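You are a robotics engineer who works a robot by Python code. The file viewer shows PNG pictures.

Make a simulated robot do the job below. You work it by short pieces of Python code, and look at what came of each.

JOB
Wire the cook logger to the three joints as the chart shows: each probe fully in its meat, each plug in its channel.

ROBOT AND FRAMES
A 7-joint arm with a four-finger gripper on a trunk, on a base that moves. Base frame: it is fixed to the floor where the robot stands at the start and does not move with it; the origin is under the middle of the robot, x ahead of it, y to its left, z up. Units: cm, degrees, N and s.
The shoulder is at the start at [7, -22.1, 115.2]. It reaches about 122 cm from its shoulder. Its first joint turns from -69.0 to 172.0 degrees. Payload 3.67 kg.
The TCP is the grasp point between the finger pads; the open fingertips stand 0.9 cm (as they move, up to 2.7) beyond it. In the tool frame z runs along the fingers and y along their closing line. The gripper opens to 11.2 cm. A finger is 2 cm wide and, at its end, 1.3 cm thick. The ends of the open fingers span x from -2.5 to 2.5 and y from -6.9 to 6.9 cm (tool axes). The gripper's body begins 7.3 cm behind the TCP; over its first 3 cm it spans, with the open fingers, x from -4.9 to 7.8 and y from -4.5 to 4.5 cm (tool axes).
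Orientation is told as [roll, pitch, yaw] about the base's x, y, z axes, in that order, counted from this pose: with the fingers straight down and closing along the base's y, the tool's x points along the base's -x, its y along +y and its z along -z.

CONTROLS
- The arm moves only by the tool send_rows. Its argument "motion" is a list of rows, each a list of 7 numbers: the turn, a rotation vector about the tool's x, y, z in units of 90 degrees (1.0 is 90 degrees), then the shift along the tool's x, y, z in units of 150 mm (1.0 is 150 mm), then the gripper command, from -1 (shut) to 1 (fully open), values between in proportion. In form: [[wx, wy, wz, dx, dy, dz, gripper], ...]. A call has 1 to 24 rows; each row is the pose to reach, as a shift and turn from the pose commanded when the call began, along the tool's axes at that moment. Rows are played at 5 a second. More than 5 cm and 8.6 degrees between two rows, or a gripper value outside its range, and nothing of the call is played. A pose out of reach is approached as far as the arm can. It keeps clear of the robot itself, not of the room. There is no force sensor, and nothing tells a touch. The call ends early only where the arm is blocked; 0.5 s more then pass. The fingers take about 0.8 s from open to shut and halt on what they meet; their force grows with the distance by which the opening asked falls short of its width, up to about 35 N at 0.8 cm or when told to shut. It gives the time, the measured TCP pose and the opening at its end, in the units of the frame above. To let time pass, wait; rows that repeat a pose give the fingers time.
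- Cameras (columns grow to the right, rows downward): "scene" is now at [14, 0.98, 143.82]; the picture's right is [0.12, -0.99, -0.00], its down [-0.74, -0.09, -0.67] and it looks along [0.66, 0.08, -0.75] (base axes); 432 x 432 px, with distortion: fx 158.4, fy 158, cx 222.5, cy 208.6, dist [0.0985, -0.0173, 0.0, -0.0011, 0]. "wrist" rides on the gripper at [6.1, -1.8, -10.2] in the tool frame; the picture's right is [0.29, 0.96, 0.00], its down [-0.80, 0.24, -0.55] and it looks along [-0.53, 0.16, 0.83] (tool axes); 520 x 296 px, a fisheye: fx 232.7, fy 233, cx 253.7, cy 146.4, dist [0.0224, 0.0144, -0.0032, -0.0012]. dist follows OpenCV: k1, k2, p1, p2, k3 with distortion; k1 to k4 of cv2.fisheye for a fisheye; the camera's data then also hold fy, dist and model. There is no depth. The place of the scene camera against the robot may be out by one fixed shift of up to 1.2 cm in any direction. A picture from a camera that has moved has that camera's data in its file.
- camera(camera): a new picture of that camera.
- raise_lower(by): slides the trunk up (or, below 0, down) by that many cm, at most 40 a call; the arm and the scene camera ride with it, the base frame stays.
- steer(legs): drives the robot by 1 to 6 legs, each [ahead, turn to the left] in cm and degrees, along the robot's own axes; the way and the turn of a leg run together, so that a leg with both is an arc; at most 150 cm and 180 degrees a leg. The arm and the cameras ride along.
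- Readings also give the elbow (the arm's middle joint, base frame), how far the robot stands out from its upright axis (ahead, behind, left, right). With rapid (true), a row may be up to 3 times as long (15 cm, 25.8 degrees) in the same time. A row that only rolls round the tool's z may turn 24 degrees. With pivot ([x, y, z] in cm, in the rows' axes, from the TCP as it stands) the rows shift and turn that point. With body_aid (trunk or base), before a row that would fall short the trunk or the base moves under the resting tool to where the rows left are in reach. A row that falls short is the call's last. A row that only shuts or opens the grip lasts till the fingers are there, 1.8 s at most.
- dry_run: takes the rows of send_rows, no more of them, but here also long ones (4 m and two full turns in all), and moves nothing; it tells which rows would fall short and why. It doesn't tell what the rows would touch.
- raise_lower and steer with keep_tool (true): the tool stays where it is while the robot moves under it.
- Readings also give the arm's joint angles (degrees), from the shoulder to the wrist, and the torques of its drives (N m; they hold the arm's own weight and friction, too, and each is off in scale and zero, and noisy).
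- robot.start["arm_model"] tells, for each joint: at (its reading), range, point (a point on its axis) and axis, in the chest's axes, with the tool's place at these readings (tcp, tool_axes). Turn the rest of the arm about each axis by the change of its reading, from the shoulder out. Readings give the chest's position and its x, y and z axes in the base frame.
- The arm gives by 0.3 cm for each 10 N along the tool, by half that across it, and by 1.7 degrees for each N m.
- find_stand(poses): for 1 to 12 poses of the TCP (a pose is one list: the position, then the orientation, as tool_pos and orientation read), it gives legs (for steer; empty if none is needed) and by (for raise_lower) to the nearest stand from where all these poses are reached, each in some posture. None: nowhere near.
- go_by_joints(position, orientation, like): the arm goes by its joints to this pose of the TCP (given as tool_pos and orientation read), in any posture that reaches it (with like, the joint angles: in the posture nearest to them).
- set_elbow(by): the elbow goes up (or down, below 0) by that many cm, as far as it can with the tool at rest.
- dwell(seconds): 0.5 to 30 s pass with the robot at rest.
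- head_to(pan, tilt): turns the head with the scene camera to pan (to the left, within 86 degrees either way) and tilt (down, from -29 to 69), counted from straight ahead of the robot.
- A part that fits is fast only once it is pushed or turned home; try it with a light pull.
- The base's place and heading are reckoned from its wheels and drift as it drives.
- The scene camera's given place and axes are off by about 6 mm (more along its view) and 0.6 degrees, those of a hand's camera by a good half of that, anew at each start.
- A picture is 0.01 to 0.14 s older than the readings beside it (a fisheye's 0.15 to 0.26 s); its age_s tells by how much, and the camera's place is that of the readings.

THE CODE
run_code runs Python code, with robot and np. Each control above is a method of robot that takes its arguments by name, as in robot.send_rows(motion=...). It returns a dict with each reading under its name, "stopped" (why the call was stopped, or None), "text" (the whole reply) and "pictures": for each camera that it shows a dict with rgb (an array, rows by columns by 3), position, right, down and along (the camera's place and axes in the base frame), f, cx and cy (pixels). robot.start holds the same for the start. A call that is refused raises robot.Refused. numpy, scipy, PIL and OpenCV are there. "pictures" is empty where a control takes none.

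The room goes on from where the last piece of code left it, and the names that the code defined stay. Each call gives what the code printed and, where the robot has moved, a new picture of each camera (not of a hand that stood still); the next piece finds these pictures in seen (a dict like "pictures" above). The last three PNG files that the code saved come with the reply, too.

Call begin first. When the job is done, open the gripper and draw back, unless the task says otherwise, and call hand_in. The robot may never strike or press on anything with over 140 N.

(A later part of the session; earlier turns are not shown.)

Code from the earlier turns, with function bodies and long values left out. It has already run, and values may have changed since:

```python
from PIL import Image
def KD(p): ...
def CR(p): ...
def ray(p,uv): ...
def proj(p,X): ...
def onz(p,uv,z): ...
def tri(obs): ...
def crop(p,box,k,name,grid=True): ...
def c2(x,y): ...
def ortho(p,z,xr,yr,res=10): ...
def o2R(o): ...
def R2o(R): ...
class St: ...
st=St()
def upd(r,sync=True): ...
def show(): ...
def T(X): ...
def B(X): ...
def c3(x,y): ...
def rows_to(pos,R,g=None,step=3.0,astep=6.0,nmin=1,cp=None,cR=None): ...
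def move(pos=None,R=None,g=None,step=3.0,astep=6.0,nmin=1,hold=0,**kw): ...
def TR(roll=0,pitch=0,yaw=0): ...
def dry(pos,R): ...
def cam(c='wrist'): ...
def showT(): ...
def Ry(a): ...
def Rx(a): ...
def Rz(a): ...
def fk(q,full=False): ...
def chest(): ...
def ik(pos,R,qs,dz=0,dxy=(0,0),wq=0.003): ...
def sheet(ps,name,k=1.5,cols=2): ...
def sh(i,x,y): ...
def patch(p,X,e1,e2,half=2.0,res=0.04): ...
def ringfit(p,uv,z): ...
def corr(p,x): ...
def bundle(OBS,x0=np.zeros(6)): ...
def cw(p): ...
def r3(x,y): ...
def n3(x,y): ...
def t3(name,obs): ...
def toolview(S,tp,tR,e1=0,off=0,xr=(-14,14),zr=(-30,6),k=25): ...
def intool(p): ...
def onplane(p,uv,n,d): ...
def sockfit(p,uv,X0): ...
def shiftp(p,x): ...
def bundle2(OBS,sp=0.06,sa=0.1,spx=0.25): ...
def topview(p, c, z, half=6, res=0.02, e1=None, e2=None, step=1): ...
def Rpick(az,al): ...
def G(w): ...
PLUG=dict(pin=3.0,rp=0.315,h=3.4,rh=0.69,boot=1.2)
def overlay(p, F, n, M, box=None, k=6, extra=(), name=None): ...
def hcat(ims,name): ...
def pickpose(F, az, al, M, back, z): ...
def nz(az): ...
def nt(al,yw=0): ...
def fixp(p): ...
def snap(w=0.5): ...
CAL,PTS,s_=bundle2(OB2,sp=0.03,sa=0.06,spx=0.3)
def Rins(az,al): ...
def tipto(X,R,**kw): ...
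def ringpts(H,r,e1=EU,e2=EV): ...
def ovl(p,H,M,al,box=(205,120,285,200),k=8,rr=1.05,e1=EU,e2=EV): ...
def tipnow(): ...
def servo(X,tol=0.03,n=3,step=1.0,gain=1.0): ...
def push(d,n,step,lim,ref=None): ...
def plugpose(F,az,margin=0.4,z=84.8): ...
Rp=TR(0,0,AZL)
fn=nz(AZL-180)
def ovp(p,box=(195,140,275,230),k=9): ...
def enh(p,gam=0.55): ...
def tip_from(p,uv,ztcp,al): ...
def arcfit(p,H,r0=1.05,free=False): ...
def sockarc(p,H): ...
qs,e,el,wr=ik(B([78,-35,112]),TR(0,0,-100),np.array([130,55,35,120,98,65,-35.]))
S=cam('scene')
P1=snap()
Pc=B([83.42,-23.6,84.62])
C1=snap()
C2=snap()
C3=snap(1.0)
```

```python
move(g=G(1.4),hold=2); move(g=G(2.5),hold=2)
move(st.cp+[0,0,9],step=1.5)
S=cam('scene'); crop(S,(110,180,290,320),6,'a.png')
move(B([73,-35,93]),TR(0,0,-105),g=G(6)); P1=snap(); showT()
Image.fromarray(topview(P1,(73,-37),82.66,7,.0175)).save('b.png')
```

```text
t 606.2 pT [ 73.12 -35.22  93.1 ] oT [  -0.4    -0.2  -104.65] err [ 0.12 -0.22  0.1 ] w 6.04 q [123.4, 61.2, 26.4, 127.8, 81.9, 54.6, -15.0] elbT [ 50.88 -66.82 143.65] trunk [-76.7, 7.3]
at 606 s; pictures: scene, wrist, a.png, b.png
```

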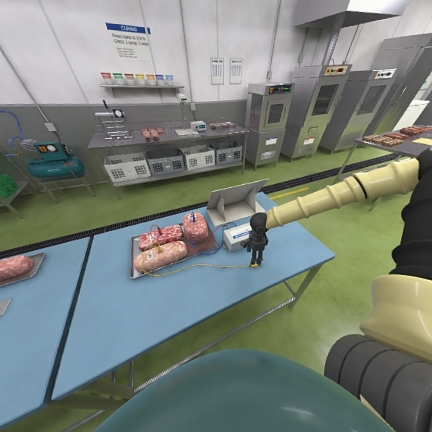

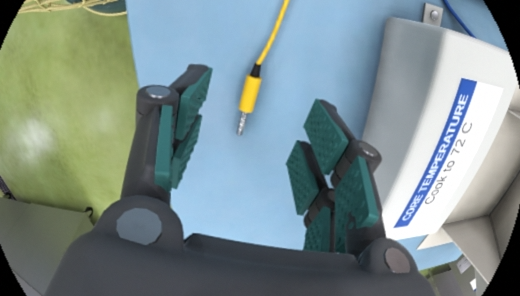

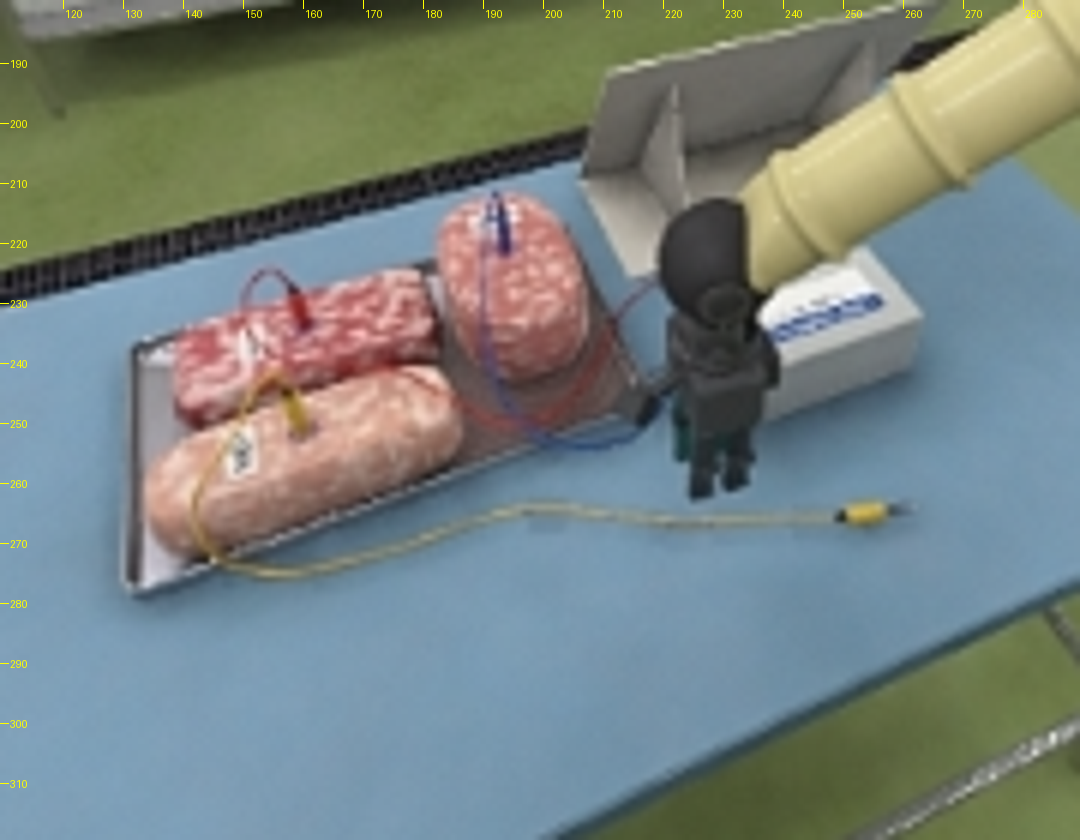

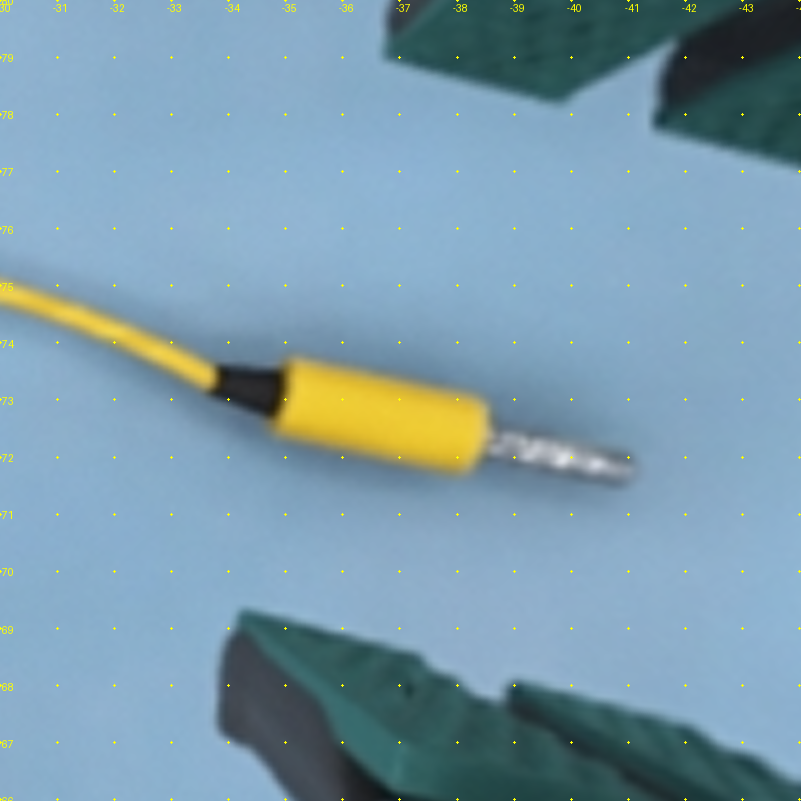

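```python
Fp=B([72.4,-38.17,82.66]); azp=-102.4
P,R=plugpose(Fp,azp,z=84.62)
move(P+[0,0,2.5],R,g=G(3.0),step=1.5); P2=snap(); showT()
hcat([overlay(cw(P1),Fp,nz(azp),PLUG,k=7),overlay(cw(P2),Fp,nz(azp),PLUG,k=7)],'a.png')
```

```text
t 607.9 pT [ 72.88 -35.46  87.2 ] oT [  -0.2    -0.3  -102.15] err [-0.14 -0.12  0.08] w 3.05 q [116.4, 58.5, 25.8, 124.9, 76.6, 49.2, -14.2] elbT [ 53.84 -65.56 141.68] trunk [-76.7, 7.3]
at 608 s; pictures: scene, wrist, a.png
```

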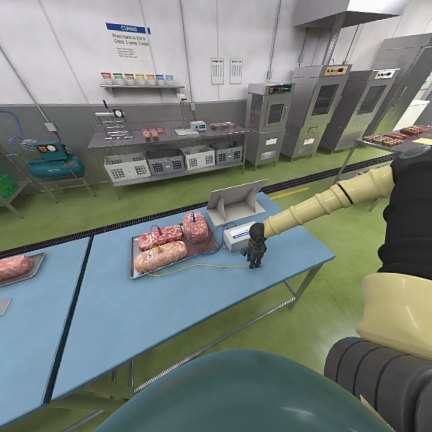

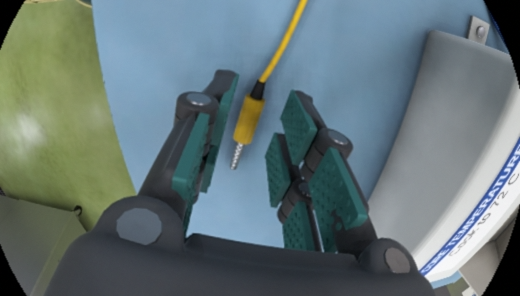

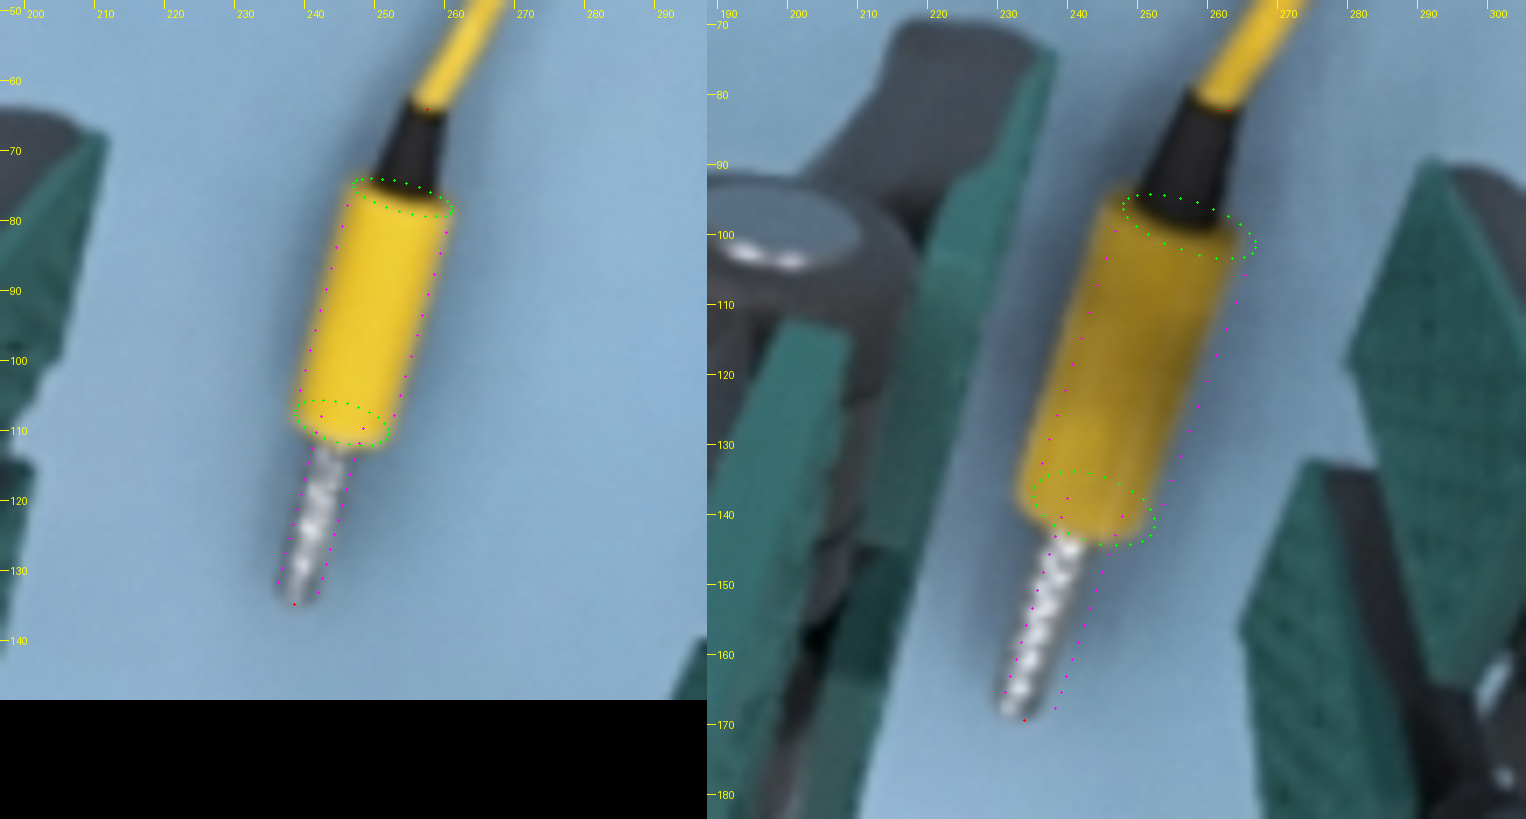

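```python
P=P+B([-0.03,0.03,0])
move(P+[0,0,0.1],step=0.8,hold=1); showT()
move(P-[0,0,0.03],g=G(1.9),hold=1); P3=snap(); showT()
move(g=-1,hold=3); P4=snap(); showT()
move(P+[0,0,2],step=0.7); P5=snap(); showT()
hcat([overlay(cw(P3),Fp,nz(azp),PLUG,box=(200,90,290,210),k=7),crop(P4,(200,90,290,210),7,None),crop(P5,(200,90,290,210),7,None)],'a.png')
if 1.3<st.r['grip_width']<1.55:
    move(B([75,-32,98]),step=2)
    move(B([88,-27,102]),TR(0,0,-140),step=1.5,astep=5)
    move(B([101,-27,99]),TR(0,0,-165),step=1.5,astep=5); showT()
    C1=snap(); S=cam('scene'); crop(S,(110,180,290,300),8,'b.png')
```

```text
t 609.1 pT [ 72.82 -35.46  84.74] oT [  -0.2    -0.3  -102.15] err [-0.17 -0.15  0.02] w 3.05 q [112.8, 57.8, 26.7, 123.5, 74.3, 47.8, -12.8] elbT [ 55.12 -65.06 140.1 ] trunk [-76.7, 7.3]
t 610.2 pT [ 72.84 -35.51  84.81] oT [  -0.2    -0.3  -102.15] err [-0.15 -0.2   0.22] w 1.92 q [112.8, 57.8, 26.7, 123.4, 74.3, 47.6, -12.9] elbT [ 55.12 -65.06 140.1 ] trunk [-76.7, 7.3]
t 611.9 pT [ 72.89 -35.47  84.79] oT [  -0.2    -0.2  -102.15] err [-0.1  -0.17  0.2 ] w 1.37 q [112.7, 57.7, 26.8, 123.3, 74.4, 47.6, -12.9] elbT [ 55.12 -65.06 140.1 ] trunk [-76.7, 7.3]
t 613.9 pT [ 72.99 -35.52  86.69] oT [  -0.2    -0.2  -102.15] err [-0.   -0.21  0.07] w 1.37 q [115.4, 58.5, 26.4, 124.5, 76.1, 49.0, -14.1] elbT [ 53.96 -65.54 141.52] trunk [-76.7, 7.3]
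t 620.7 pT [100.98 -27.04  98.94] oT [   0.2    -0.5  -164.95] err [-0.02 -0.04 -0.06] w 1.4 q [113.1, 36.4, 41.1, 91.6, 111.1, 57.1, 25.7] elbT [ 67.85 -51.02 146.53] trunk [-76.7, 7.3]
at 621 s; pictures: scene, wrist, a.png, b.png
```

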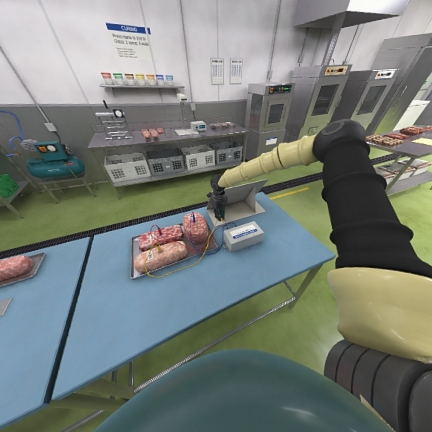

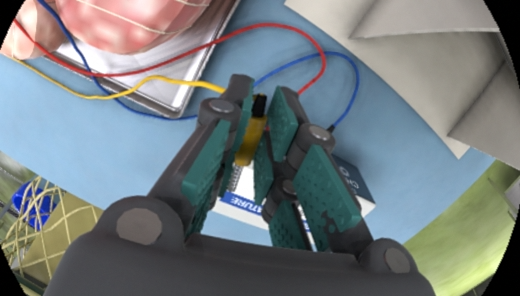

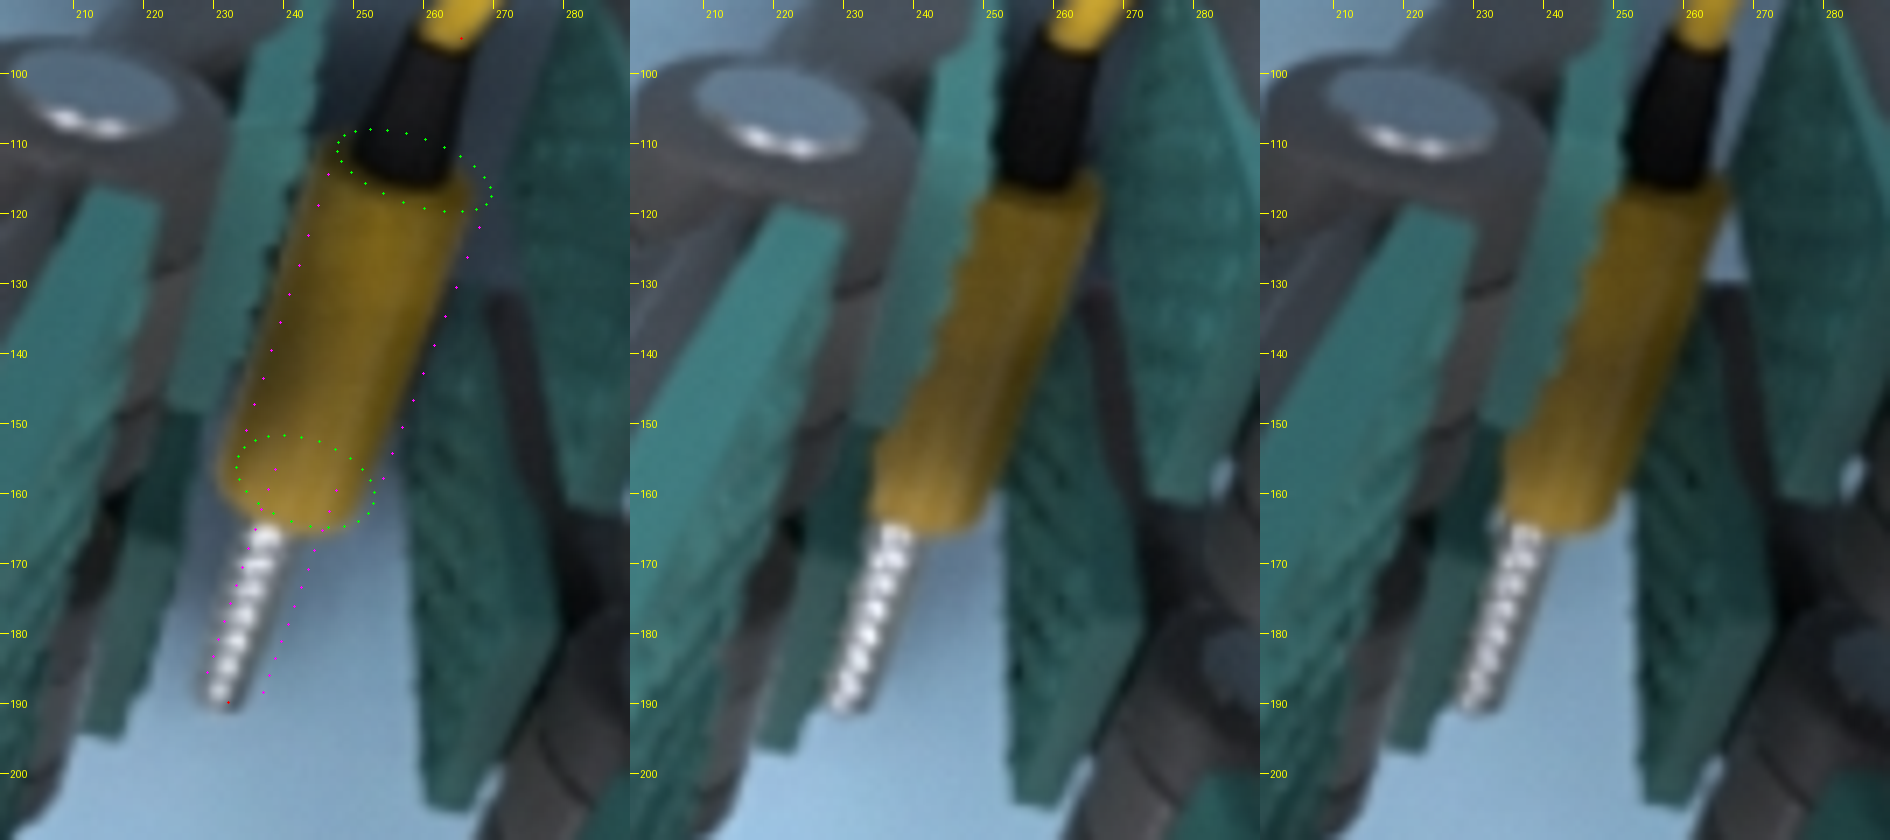

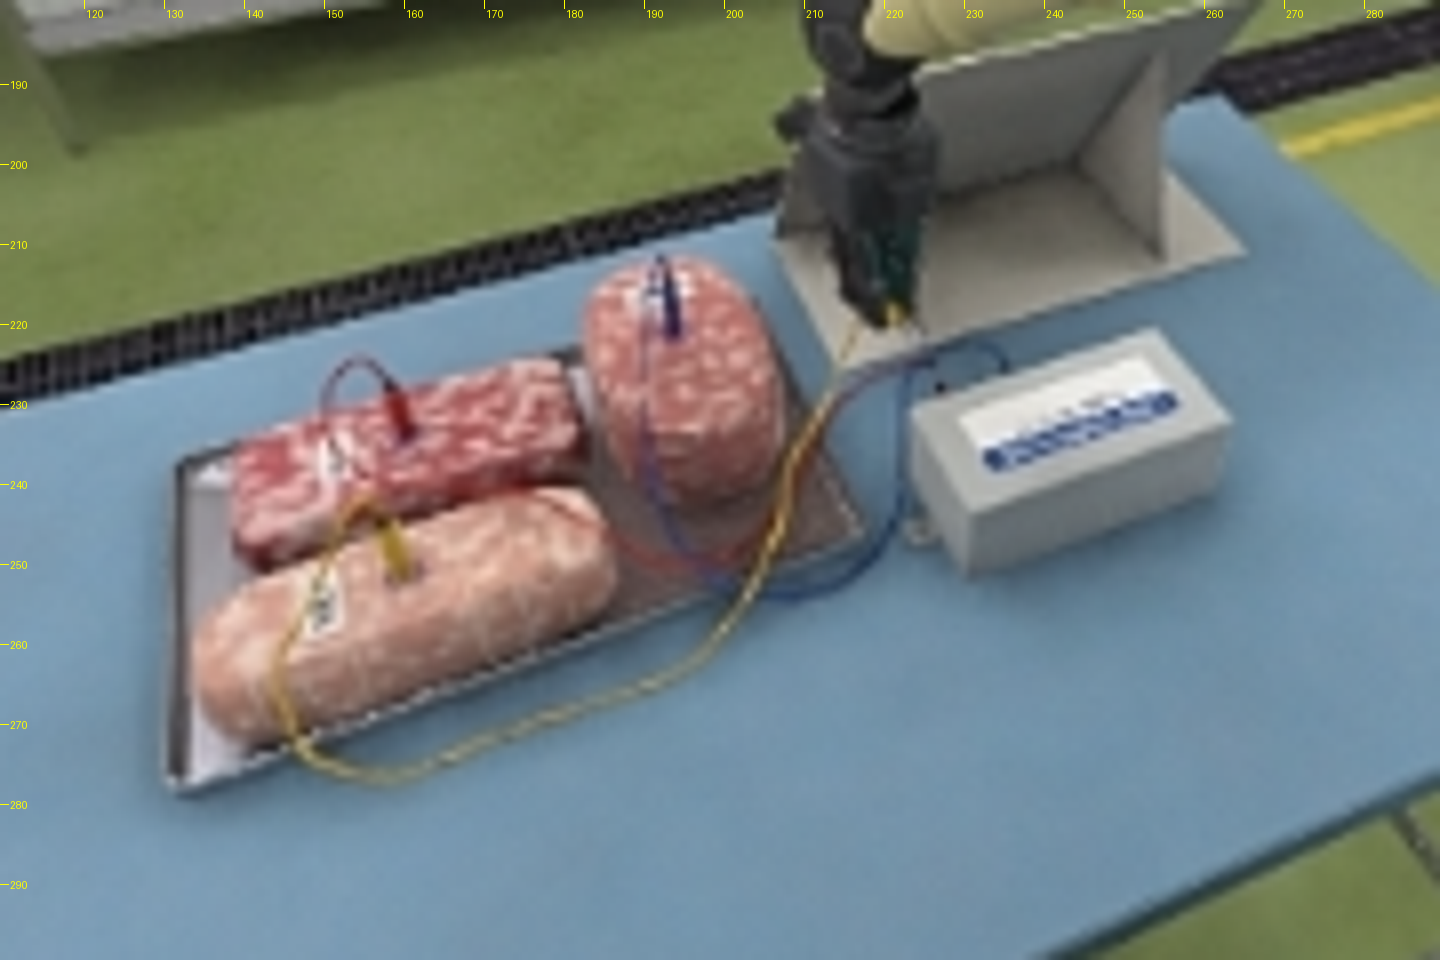

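```python
WT=intool(P5); tipT=onplane(WT,(229.8,191.6),[0,0,1],2.1)+[0.09,0.01,0]; print(tipT)
H=PTS['ch1'].copy(); H[2]=85.95
move(B([102.6,-32,94]),Rp,step=1.0); C1=snap()
move(B([102.9,-39,93.5]),Rp,step=1.0); S=cam('scene'); i1=crop(S,(120,195,270,290),6,None)
tipto(H+fn*0.8+[0,0,5.2],Rp,step=1.0); C2=snap(); S=cam('scene'); i2=crop(S,(120,195,270,290),6,None); showT()
hcat([i1,i2],'b.png'); crop(C2,(0,0,520,296),3,'a.png')
```

```text
[-5.74  0.    2.1 ]
t 628.2 pT [102.82 -44.19  93.3 ] oT [   0.2     0.1  -177.55] err [-0.05 -0.11  0.05] w 1.33 q [108.4, 44.8, 38.4, 81.3, 112.0, 55.8, 21.2] elbT [ 64.37 -57.04 141.49] trunk [-76.7, 7.3]
at 628 s; pictures: scene, wrist, b.png, a.png
```

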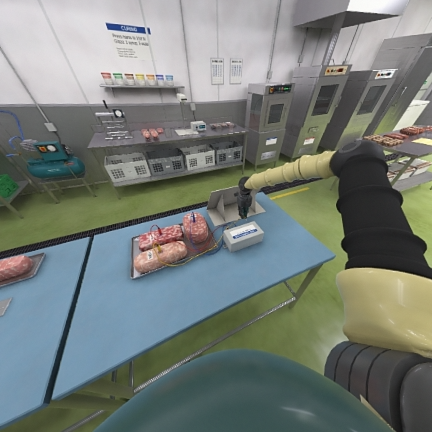

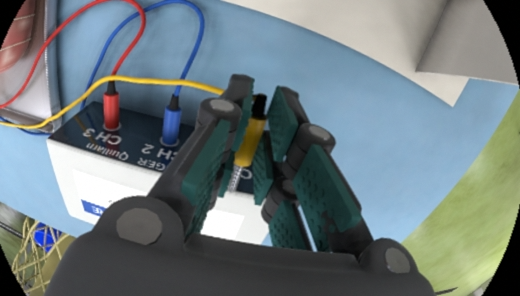

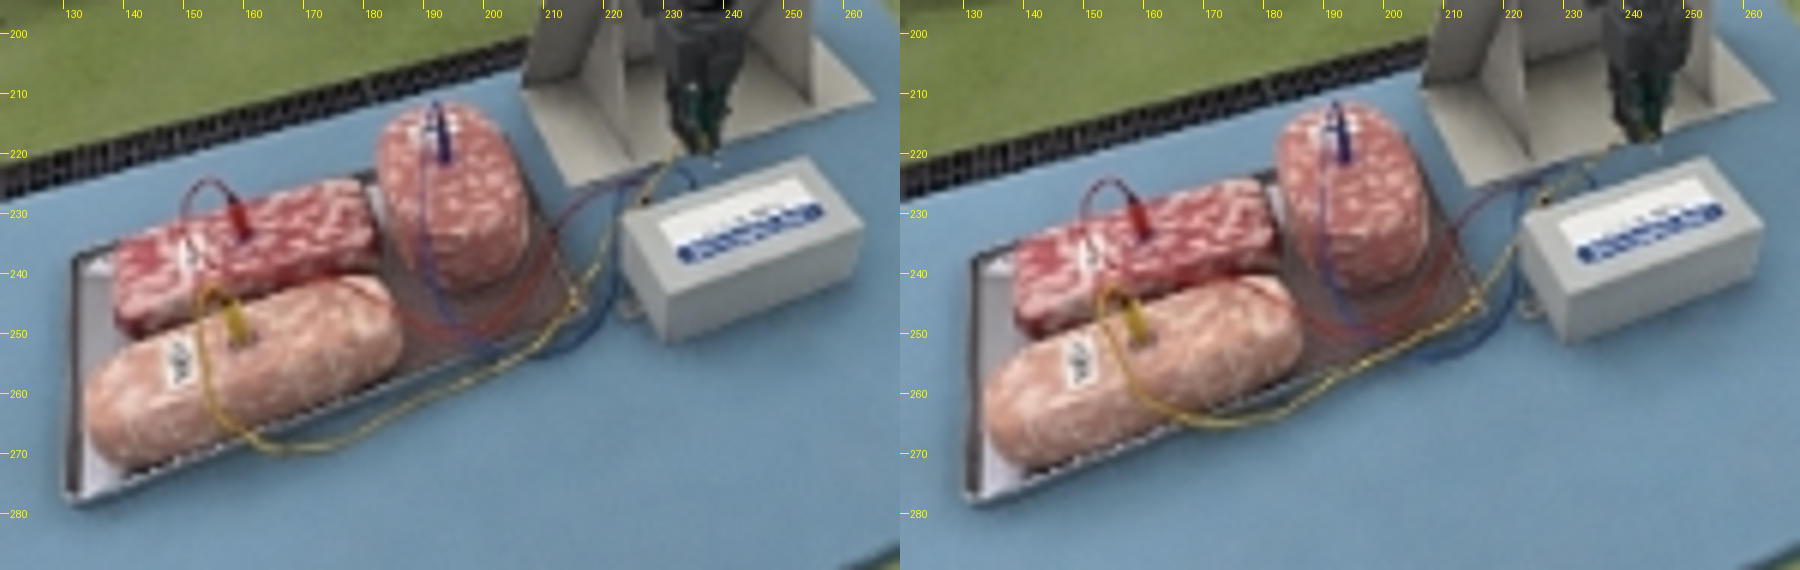

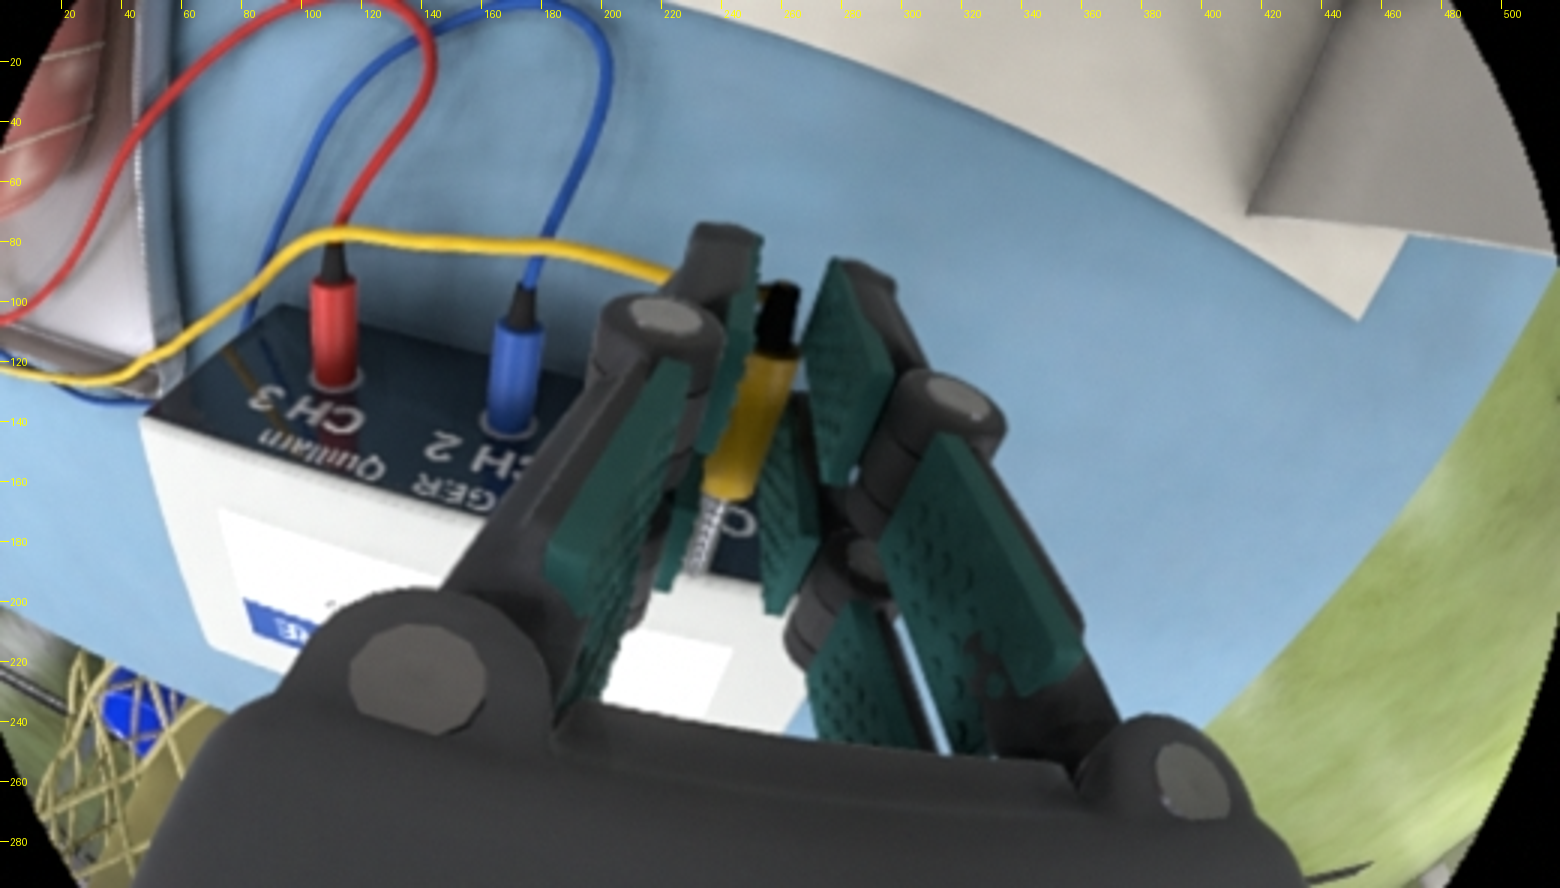

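```python
tipto(H+fn*0.8+[0,0,2.0],Rp,step=0.8); C3=snap()
tipto(H+fn*0.5+[0,0.0,-0.03]+B([0,0.08,0]),Rp,step=0.7,hold=1); C4=snap(); showT()
Hn=sockarc(C4,H); H=sockarc(C4,Hn); print(T(H),proj(cw(C4),H),'tip-H',T(tipnow()-H))
hcat([ovp(C4,(205,160,260,225),13),crop(C4,(205,160,260,225),13,None),crop(C3,(205,80,285,210),6,None)],'a.png')
```

```text
t 631.8 pT [102.47 -44.15  88.07] oT [   0.2     0.1  -177.55] err [-0.09 -0.15  0.05] w 1.33 q [104.1, 43.8, 38.4, 79.7, 111.3, 52.2, 21.4] elbT [ 65.49 -56.29 138.57] trunk [-76.7, 7.3]
[ 96.34 -44.48  85.9 ] [229.71 194.13] tip-H [0.41 0.07 0.06]
at 632 s; pictures: scene, wrist, a.png
```

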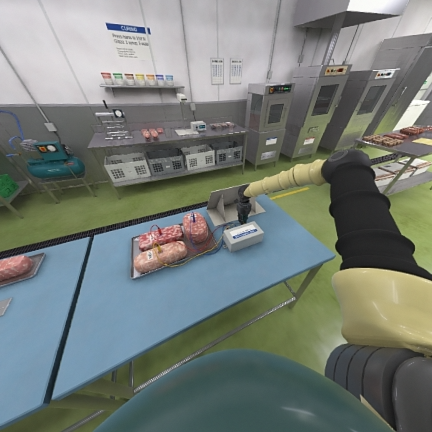

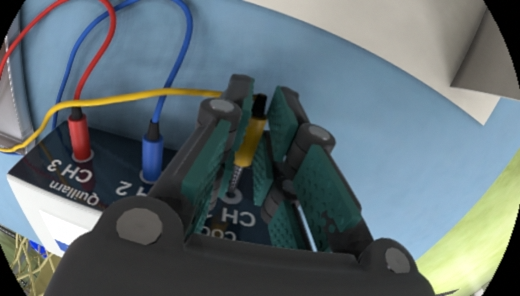

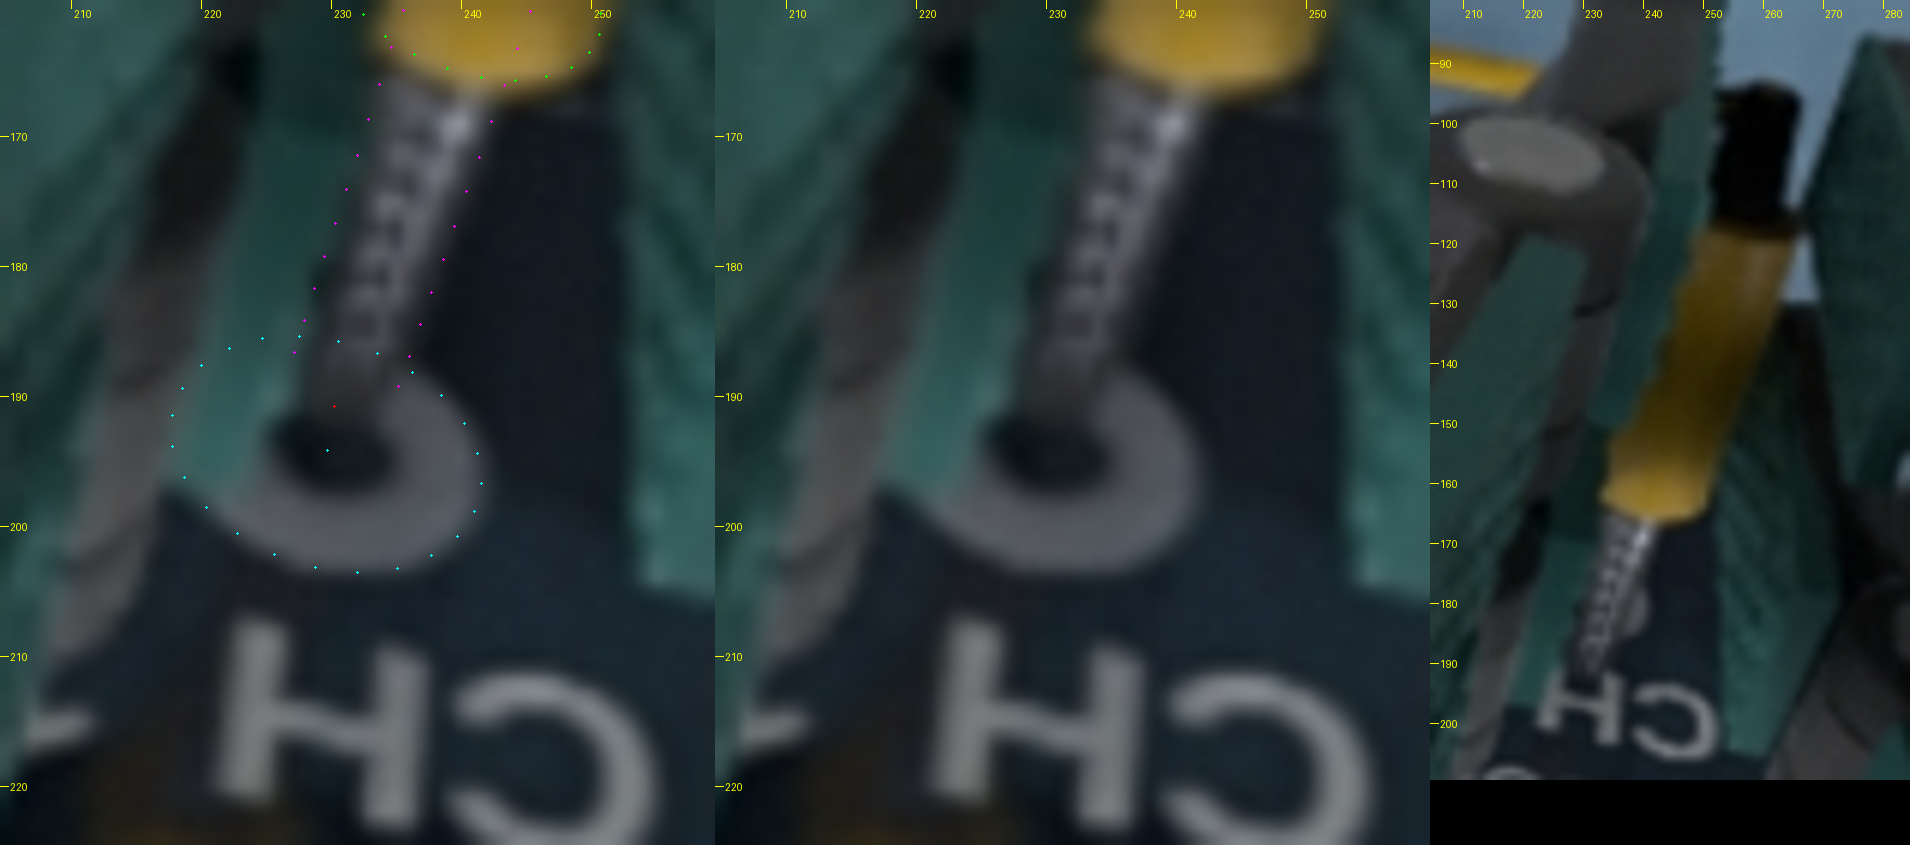

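```python
move(st.cp+B([0,-0.07,0.02]),hold=1)
e0=B([-0.06,-0.12,0.05])
ok=push(-fn,6,0.22,0.3)
C5=snap(); hcat([ovp(C5,(205,160,260,225),13),crop(C5,(205,160,260,225),13,None)],'a.png')
```

```text
depth -0.09 lag -0.13 tip-H [ 0.1  -0.1   0.09] e [-0.12 -0.12  0.01] [   0.2     0.1  -177.55] 1.33 [67.33, -7.58, 9.84, -3.31, 0.18, -0.23]
depth 0.08 lag -0.08 tip-H [-0.08  0.03  0.  ] e [-0.08  0.02 -0.08] [   0.2     0.1  -177.55] 1.33 [67.08, -7.26, 10.17, -3.03, 0.25, -0.14]
depth 0.25 lag -0.03 tip-H [-0.25 -0.    0.1 ] e [-0.03  0.    0.03] [   0.2     0.2  -177.55] 1.33 [65.75, -7.6, 10.15, -3.42, 0.28, 0.01]
depth 0.44 lag -0.01 tip-H [-0.44 -0.01  0.08] e [-0.01 -0.    0.01] [   0.2     0.2  -177.55] 1.33 [67.0, -7.46, 10.03, -3.54, 0.26, 0.1]
depth 0.70 lag -0.05 tip-H [-0.7  -0.02  0.18] e [-0.05  0.    0.11] [   0.2     0.2  -177.55] 1.33 [66.95, -8.05, 10.24, -3.49, 0.44, 0.07]
depth 0.83 lag 0.05 tip-H [-0.83 -0.03  0.1 ] e [0.05 0.02 0.01] [   0.3    -0.   -177.35] 1.33 [66.46, -7.79, 10.03, -2.81, 0.32, -0.1]
at 636 s; pictures: scene, wrist, a.png
```

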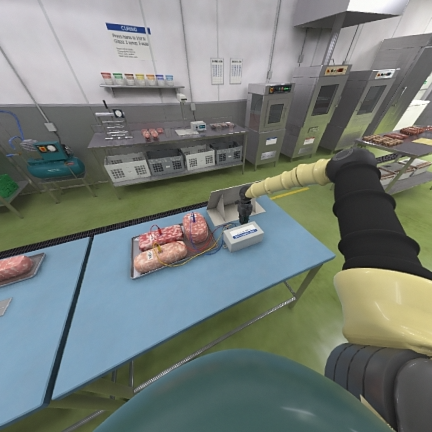

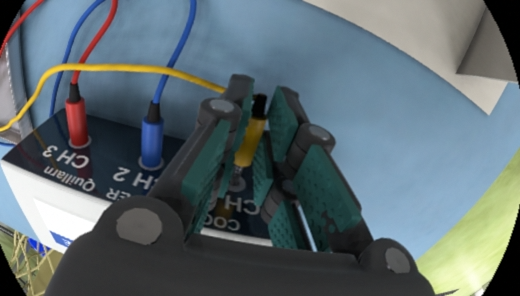

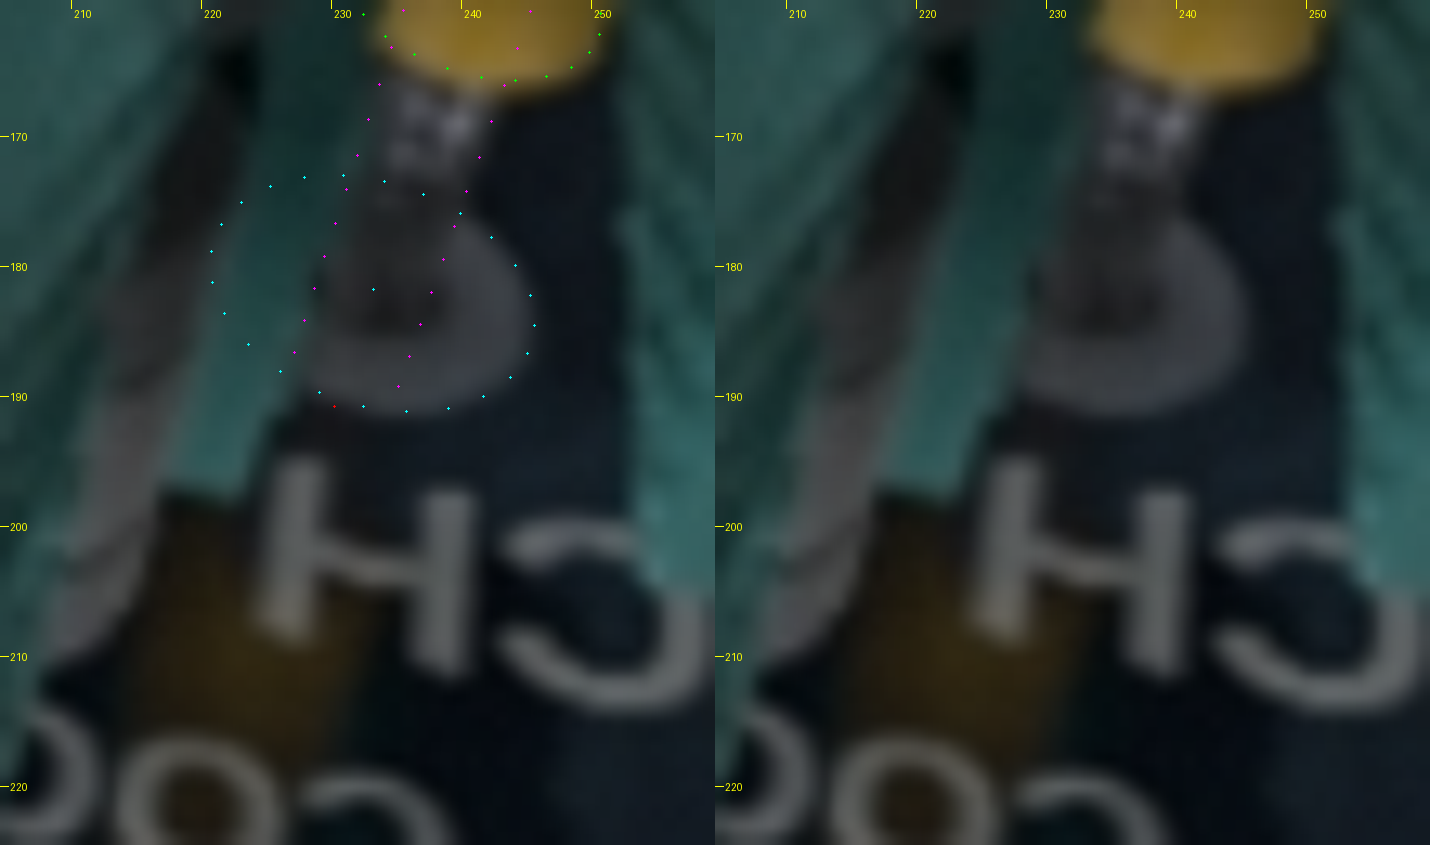

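```python
ok=push(-fn,6,0.28,0.55)
if ok: ok=push(-fn,11,0.16,0.85)
C6=snap(); hcat([ovp(enh(C6),(205,100,280,200),9),crop(enh(C6),(205,100,280,200),9,None)],'a.png')
```

```text
depth 1.07 lag 0.09 tip-H [-1.07  0.04  0.03] e [ 0.08  0.07 -0.04] [   0.1     0.2  -177.55] 1.33 [64.58, -7.26, 9.53, -2.21, 0.38, 0.58]
depth 1.38 lag 0.06 tip-H [-1.38 -0.13  0.03] e [ 0.06 -0.09 -0.05] [   0.1     0.1  -177.55] 1.33 [62.82, -7.25, 9.09, -1.35, 0.43, 0.61]
depth 1.63 lag 0.09 tip-H [-1.62 -0.17 -0.02] e [ 0.09 -0.11 -0.09] [   0.1     0.2  -177.55] 1.33 [64.0, -7.32, 9.36, -1.51, 0.49, 0.66]
depth 1.72 lag 0.28 tip-H [-1.72 -0.   -0.02] e [ 0.27  0.07 -0.09] [   0.1     0.2  -177.55] 1.33 [60.12, -7.49, 8.35, -0.47, 1.07, 1.38]
depth 1.90 lag 0.38 tip-H [-1.89 -0.17 -0.03] e [ 0.38 -0.07 -0.09] [   0.1     0.3  -177.45] 1.33 [58.17, -6.69, 7.45, 2.45, 1.73, 2.27]
depth 2.14 lag 0.41 tip-H [-2.14 -0.03 -0.03] e [ 0.4   0.07 -0.07] [   0.1     0.5  -177.55] 1.33 [58.15, -6.43, 7.45, 1.86, 1.56, 2.43]
depth 2.35 lag 0.36 tip-H [-2.35 -0.05  0.12] e [0.36 0.07 0.08] [   0.2     0.5  -177.35] 1.33 [58.63, -6.47, 7.75, 1.78, 1.55, 2.3]
depth 2.47 lag 0.40 tip-H [-2.46 -0.2   0.04] e [ 0.4  -0.08  0.  ] [   0.2     0.5  -177.45] 1.33 [58.48, -6.51, 7.61, 1.78, 1.47, 2.32]
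depth 2.54 lag 0.48 tip-H [-2.54 -0.18  0.03] e [ 0.49 -0.05 -0.01] [   0.2     0.5  -177.45] 1.33 [58.11, -6.81, 7.72, 2.26, 1.77, 2.28]
depth 2.82 lag 0.37 tip-H [-2.82  0.01  0.01] e [ 0.36  0.13 -0.03] [   0.2     0.5  -177.55] 1.33 [58.0, -6.58, 7.57, 1.61, 1.22, 2.3]
depth 2.92 lag 0.43 tip-H [-2.91 -0.2  -0.02] e [ 0.43 -0.05 -0.06] [   0.2     0.5  -177.45] 1.33 [57.77, -7.05, 7.75, 2.37, 1.64, 2.11]
depth 2.94 lag 0.57 tip-H [-2.93 -0.19 -0.02] e [ 0.57 -0.05 -0.05] [   0.2     0.6  -177.55] 1.33 [54.75, -6.23, 6.69, 3.06, 1.93, 3.11]
depth 2.93 lag 0.73 tip-H [-2.92 -0.19 -0.03] e [ 0.73 -0.05 -0.04] [   0.2     0.8  -177.55] 1.33 [52.2, -5.54, 5.21, 6.95, 3.06, 4.62]
depth 2.94 lag 0.87 tip-H [-2.93 -0.2  -0.03] e [ 0.88 -0.05 -0.03] [   0.2     0.9  -177.55] 1.33 [51.08, -4.48, 4.19, 7.98, 3.0, 5.37]
at 644 s; pictures: scene, wrist, a.png
```

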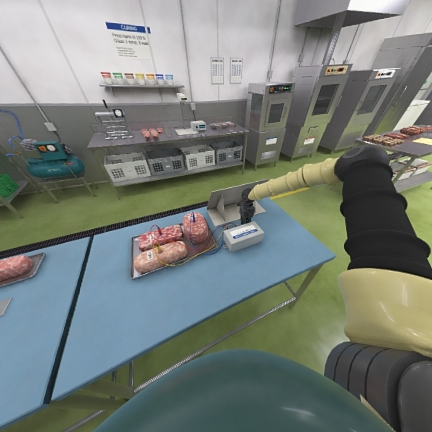

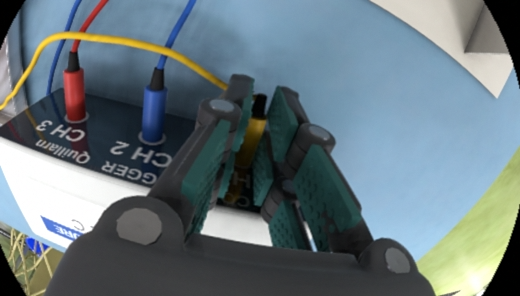

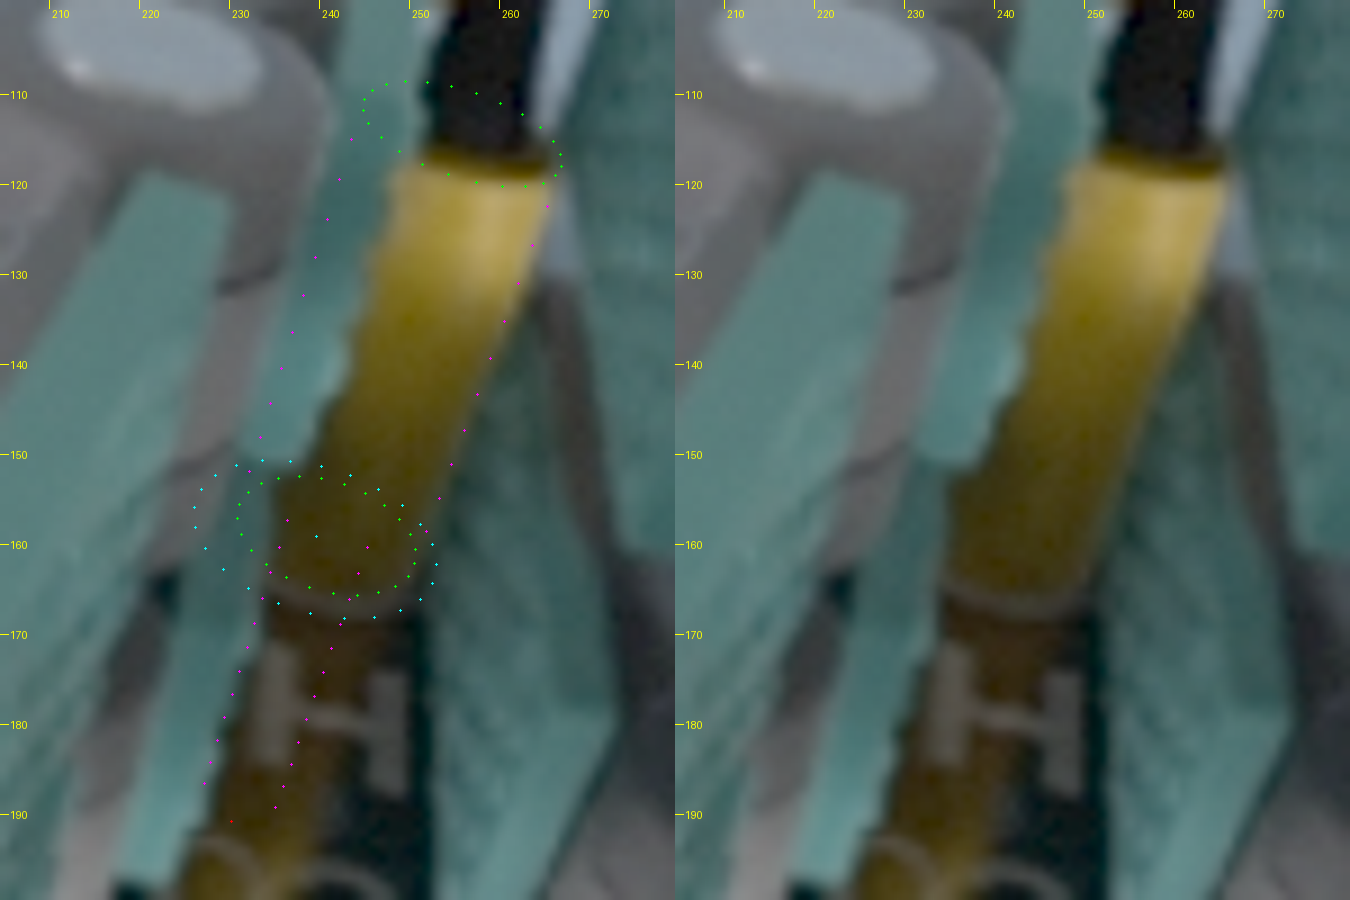

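```python
def rep(s):
    print(s,'depth %.2f lag %.2f'%((tipnow()-H)@-fn,(st.p-st.cp-e0)@fn),st.r['joint torques'])
move(st.cp+fn*0.8,hold=1); rep('neutral')
move(st.cp+fn*0.2,hold=2); rep('pull')
move(st.cp-fn*0.9,step=0.3,hold=2); rep('push')
move(st.cp+fn*0.62,hold=1); rep('neutral')
move(g=G(3.0),hold=3); C7=snap()
move(st.cp+[0,0,6],step=1.0); move(g=G(8),hold=2); C8=snap(); showT()
move(B([100,-38.5,95]),g=1,step=1.5,hold=2); C10=snap()
move(B([93,-38.5,99]),step=1.5); C9=snap(); showT()
hcat([overlay(cw(enh(C7)),H,-fn,PLUG,box=(205,90,285,190),k=7),overlay(cw(enh(C8)),H,-fn,PLUG,box=(205,60,275,160),k=7)],'a.png')
crop(enh(C10,.7),(100,0,400,200),5,'b.png'); crop(enh(C9,.7),(150,0,380,110),7,'c.png')
```

```text
neutral depth 2.93 lag 0.10 [61.94, -7.44, 8.61, -2.06, 0.04, 1.27, -0.09]
pull depth 2.93 lag -0.09 [67.1, -8.41, 10.57, -4.3, -0.41, -0.26, -0.05]
push depth 2.93 lag 0.78 [53.46, -5.15, 5.31, 6.36, 2.54, 4.54, 0.08]
neutral depth 2.94 lag 0.17 [64.29, -6.46, 8.85, -2.1, 0.19, 1.36, -0.03]
t 651.8 pT [ 98.98 -44.31  94.05] oT [   0.2    -0.3  -177.65] err [-0.03 -0.08  0.01] w 7.95 q [112.0, 47.9, 36.3, 88.1, 109.1, 55.3, 24.8] elbT [ 62.18 -59.33 143.02] trunk [-76.7, 7.3]
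t 656.1 pT [ 92.96 -38.66  99.03] oT [   0.3    -0.2  -177.55] err [-0.04 -0.16  0.03] w 11.17 q [120.5, 49.7, 33.8, 101.7, 105.2, 56.3, 35.4] elbT [ 58.74 -60.39 147.19] trunk [-76.7, 7.3]
at 656 s; pictures: scene, wrist, a.png, b.png, c.png
```

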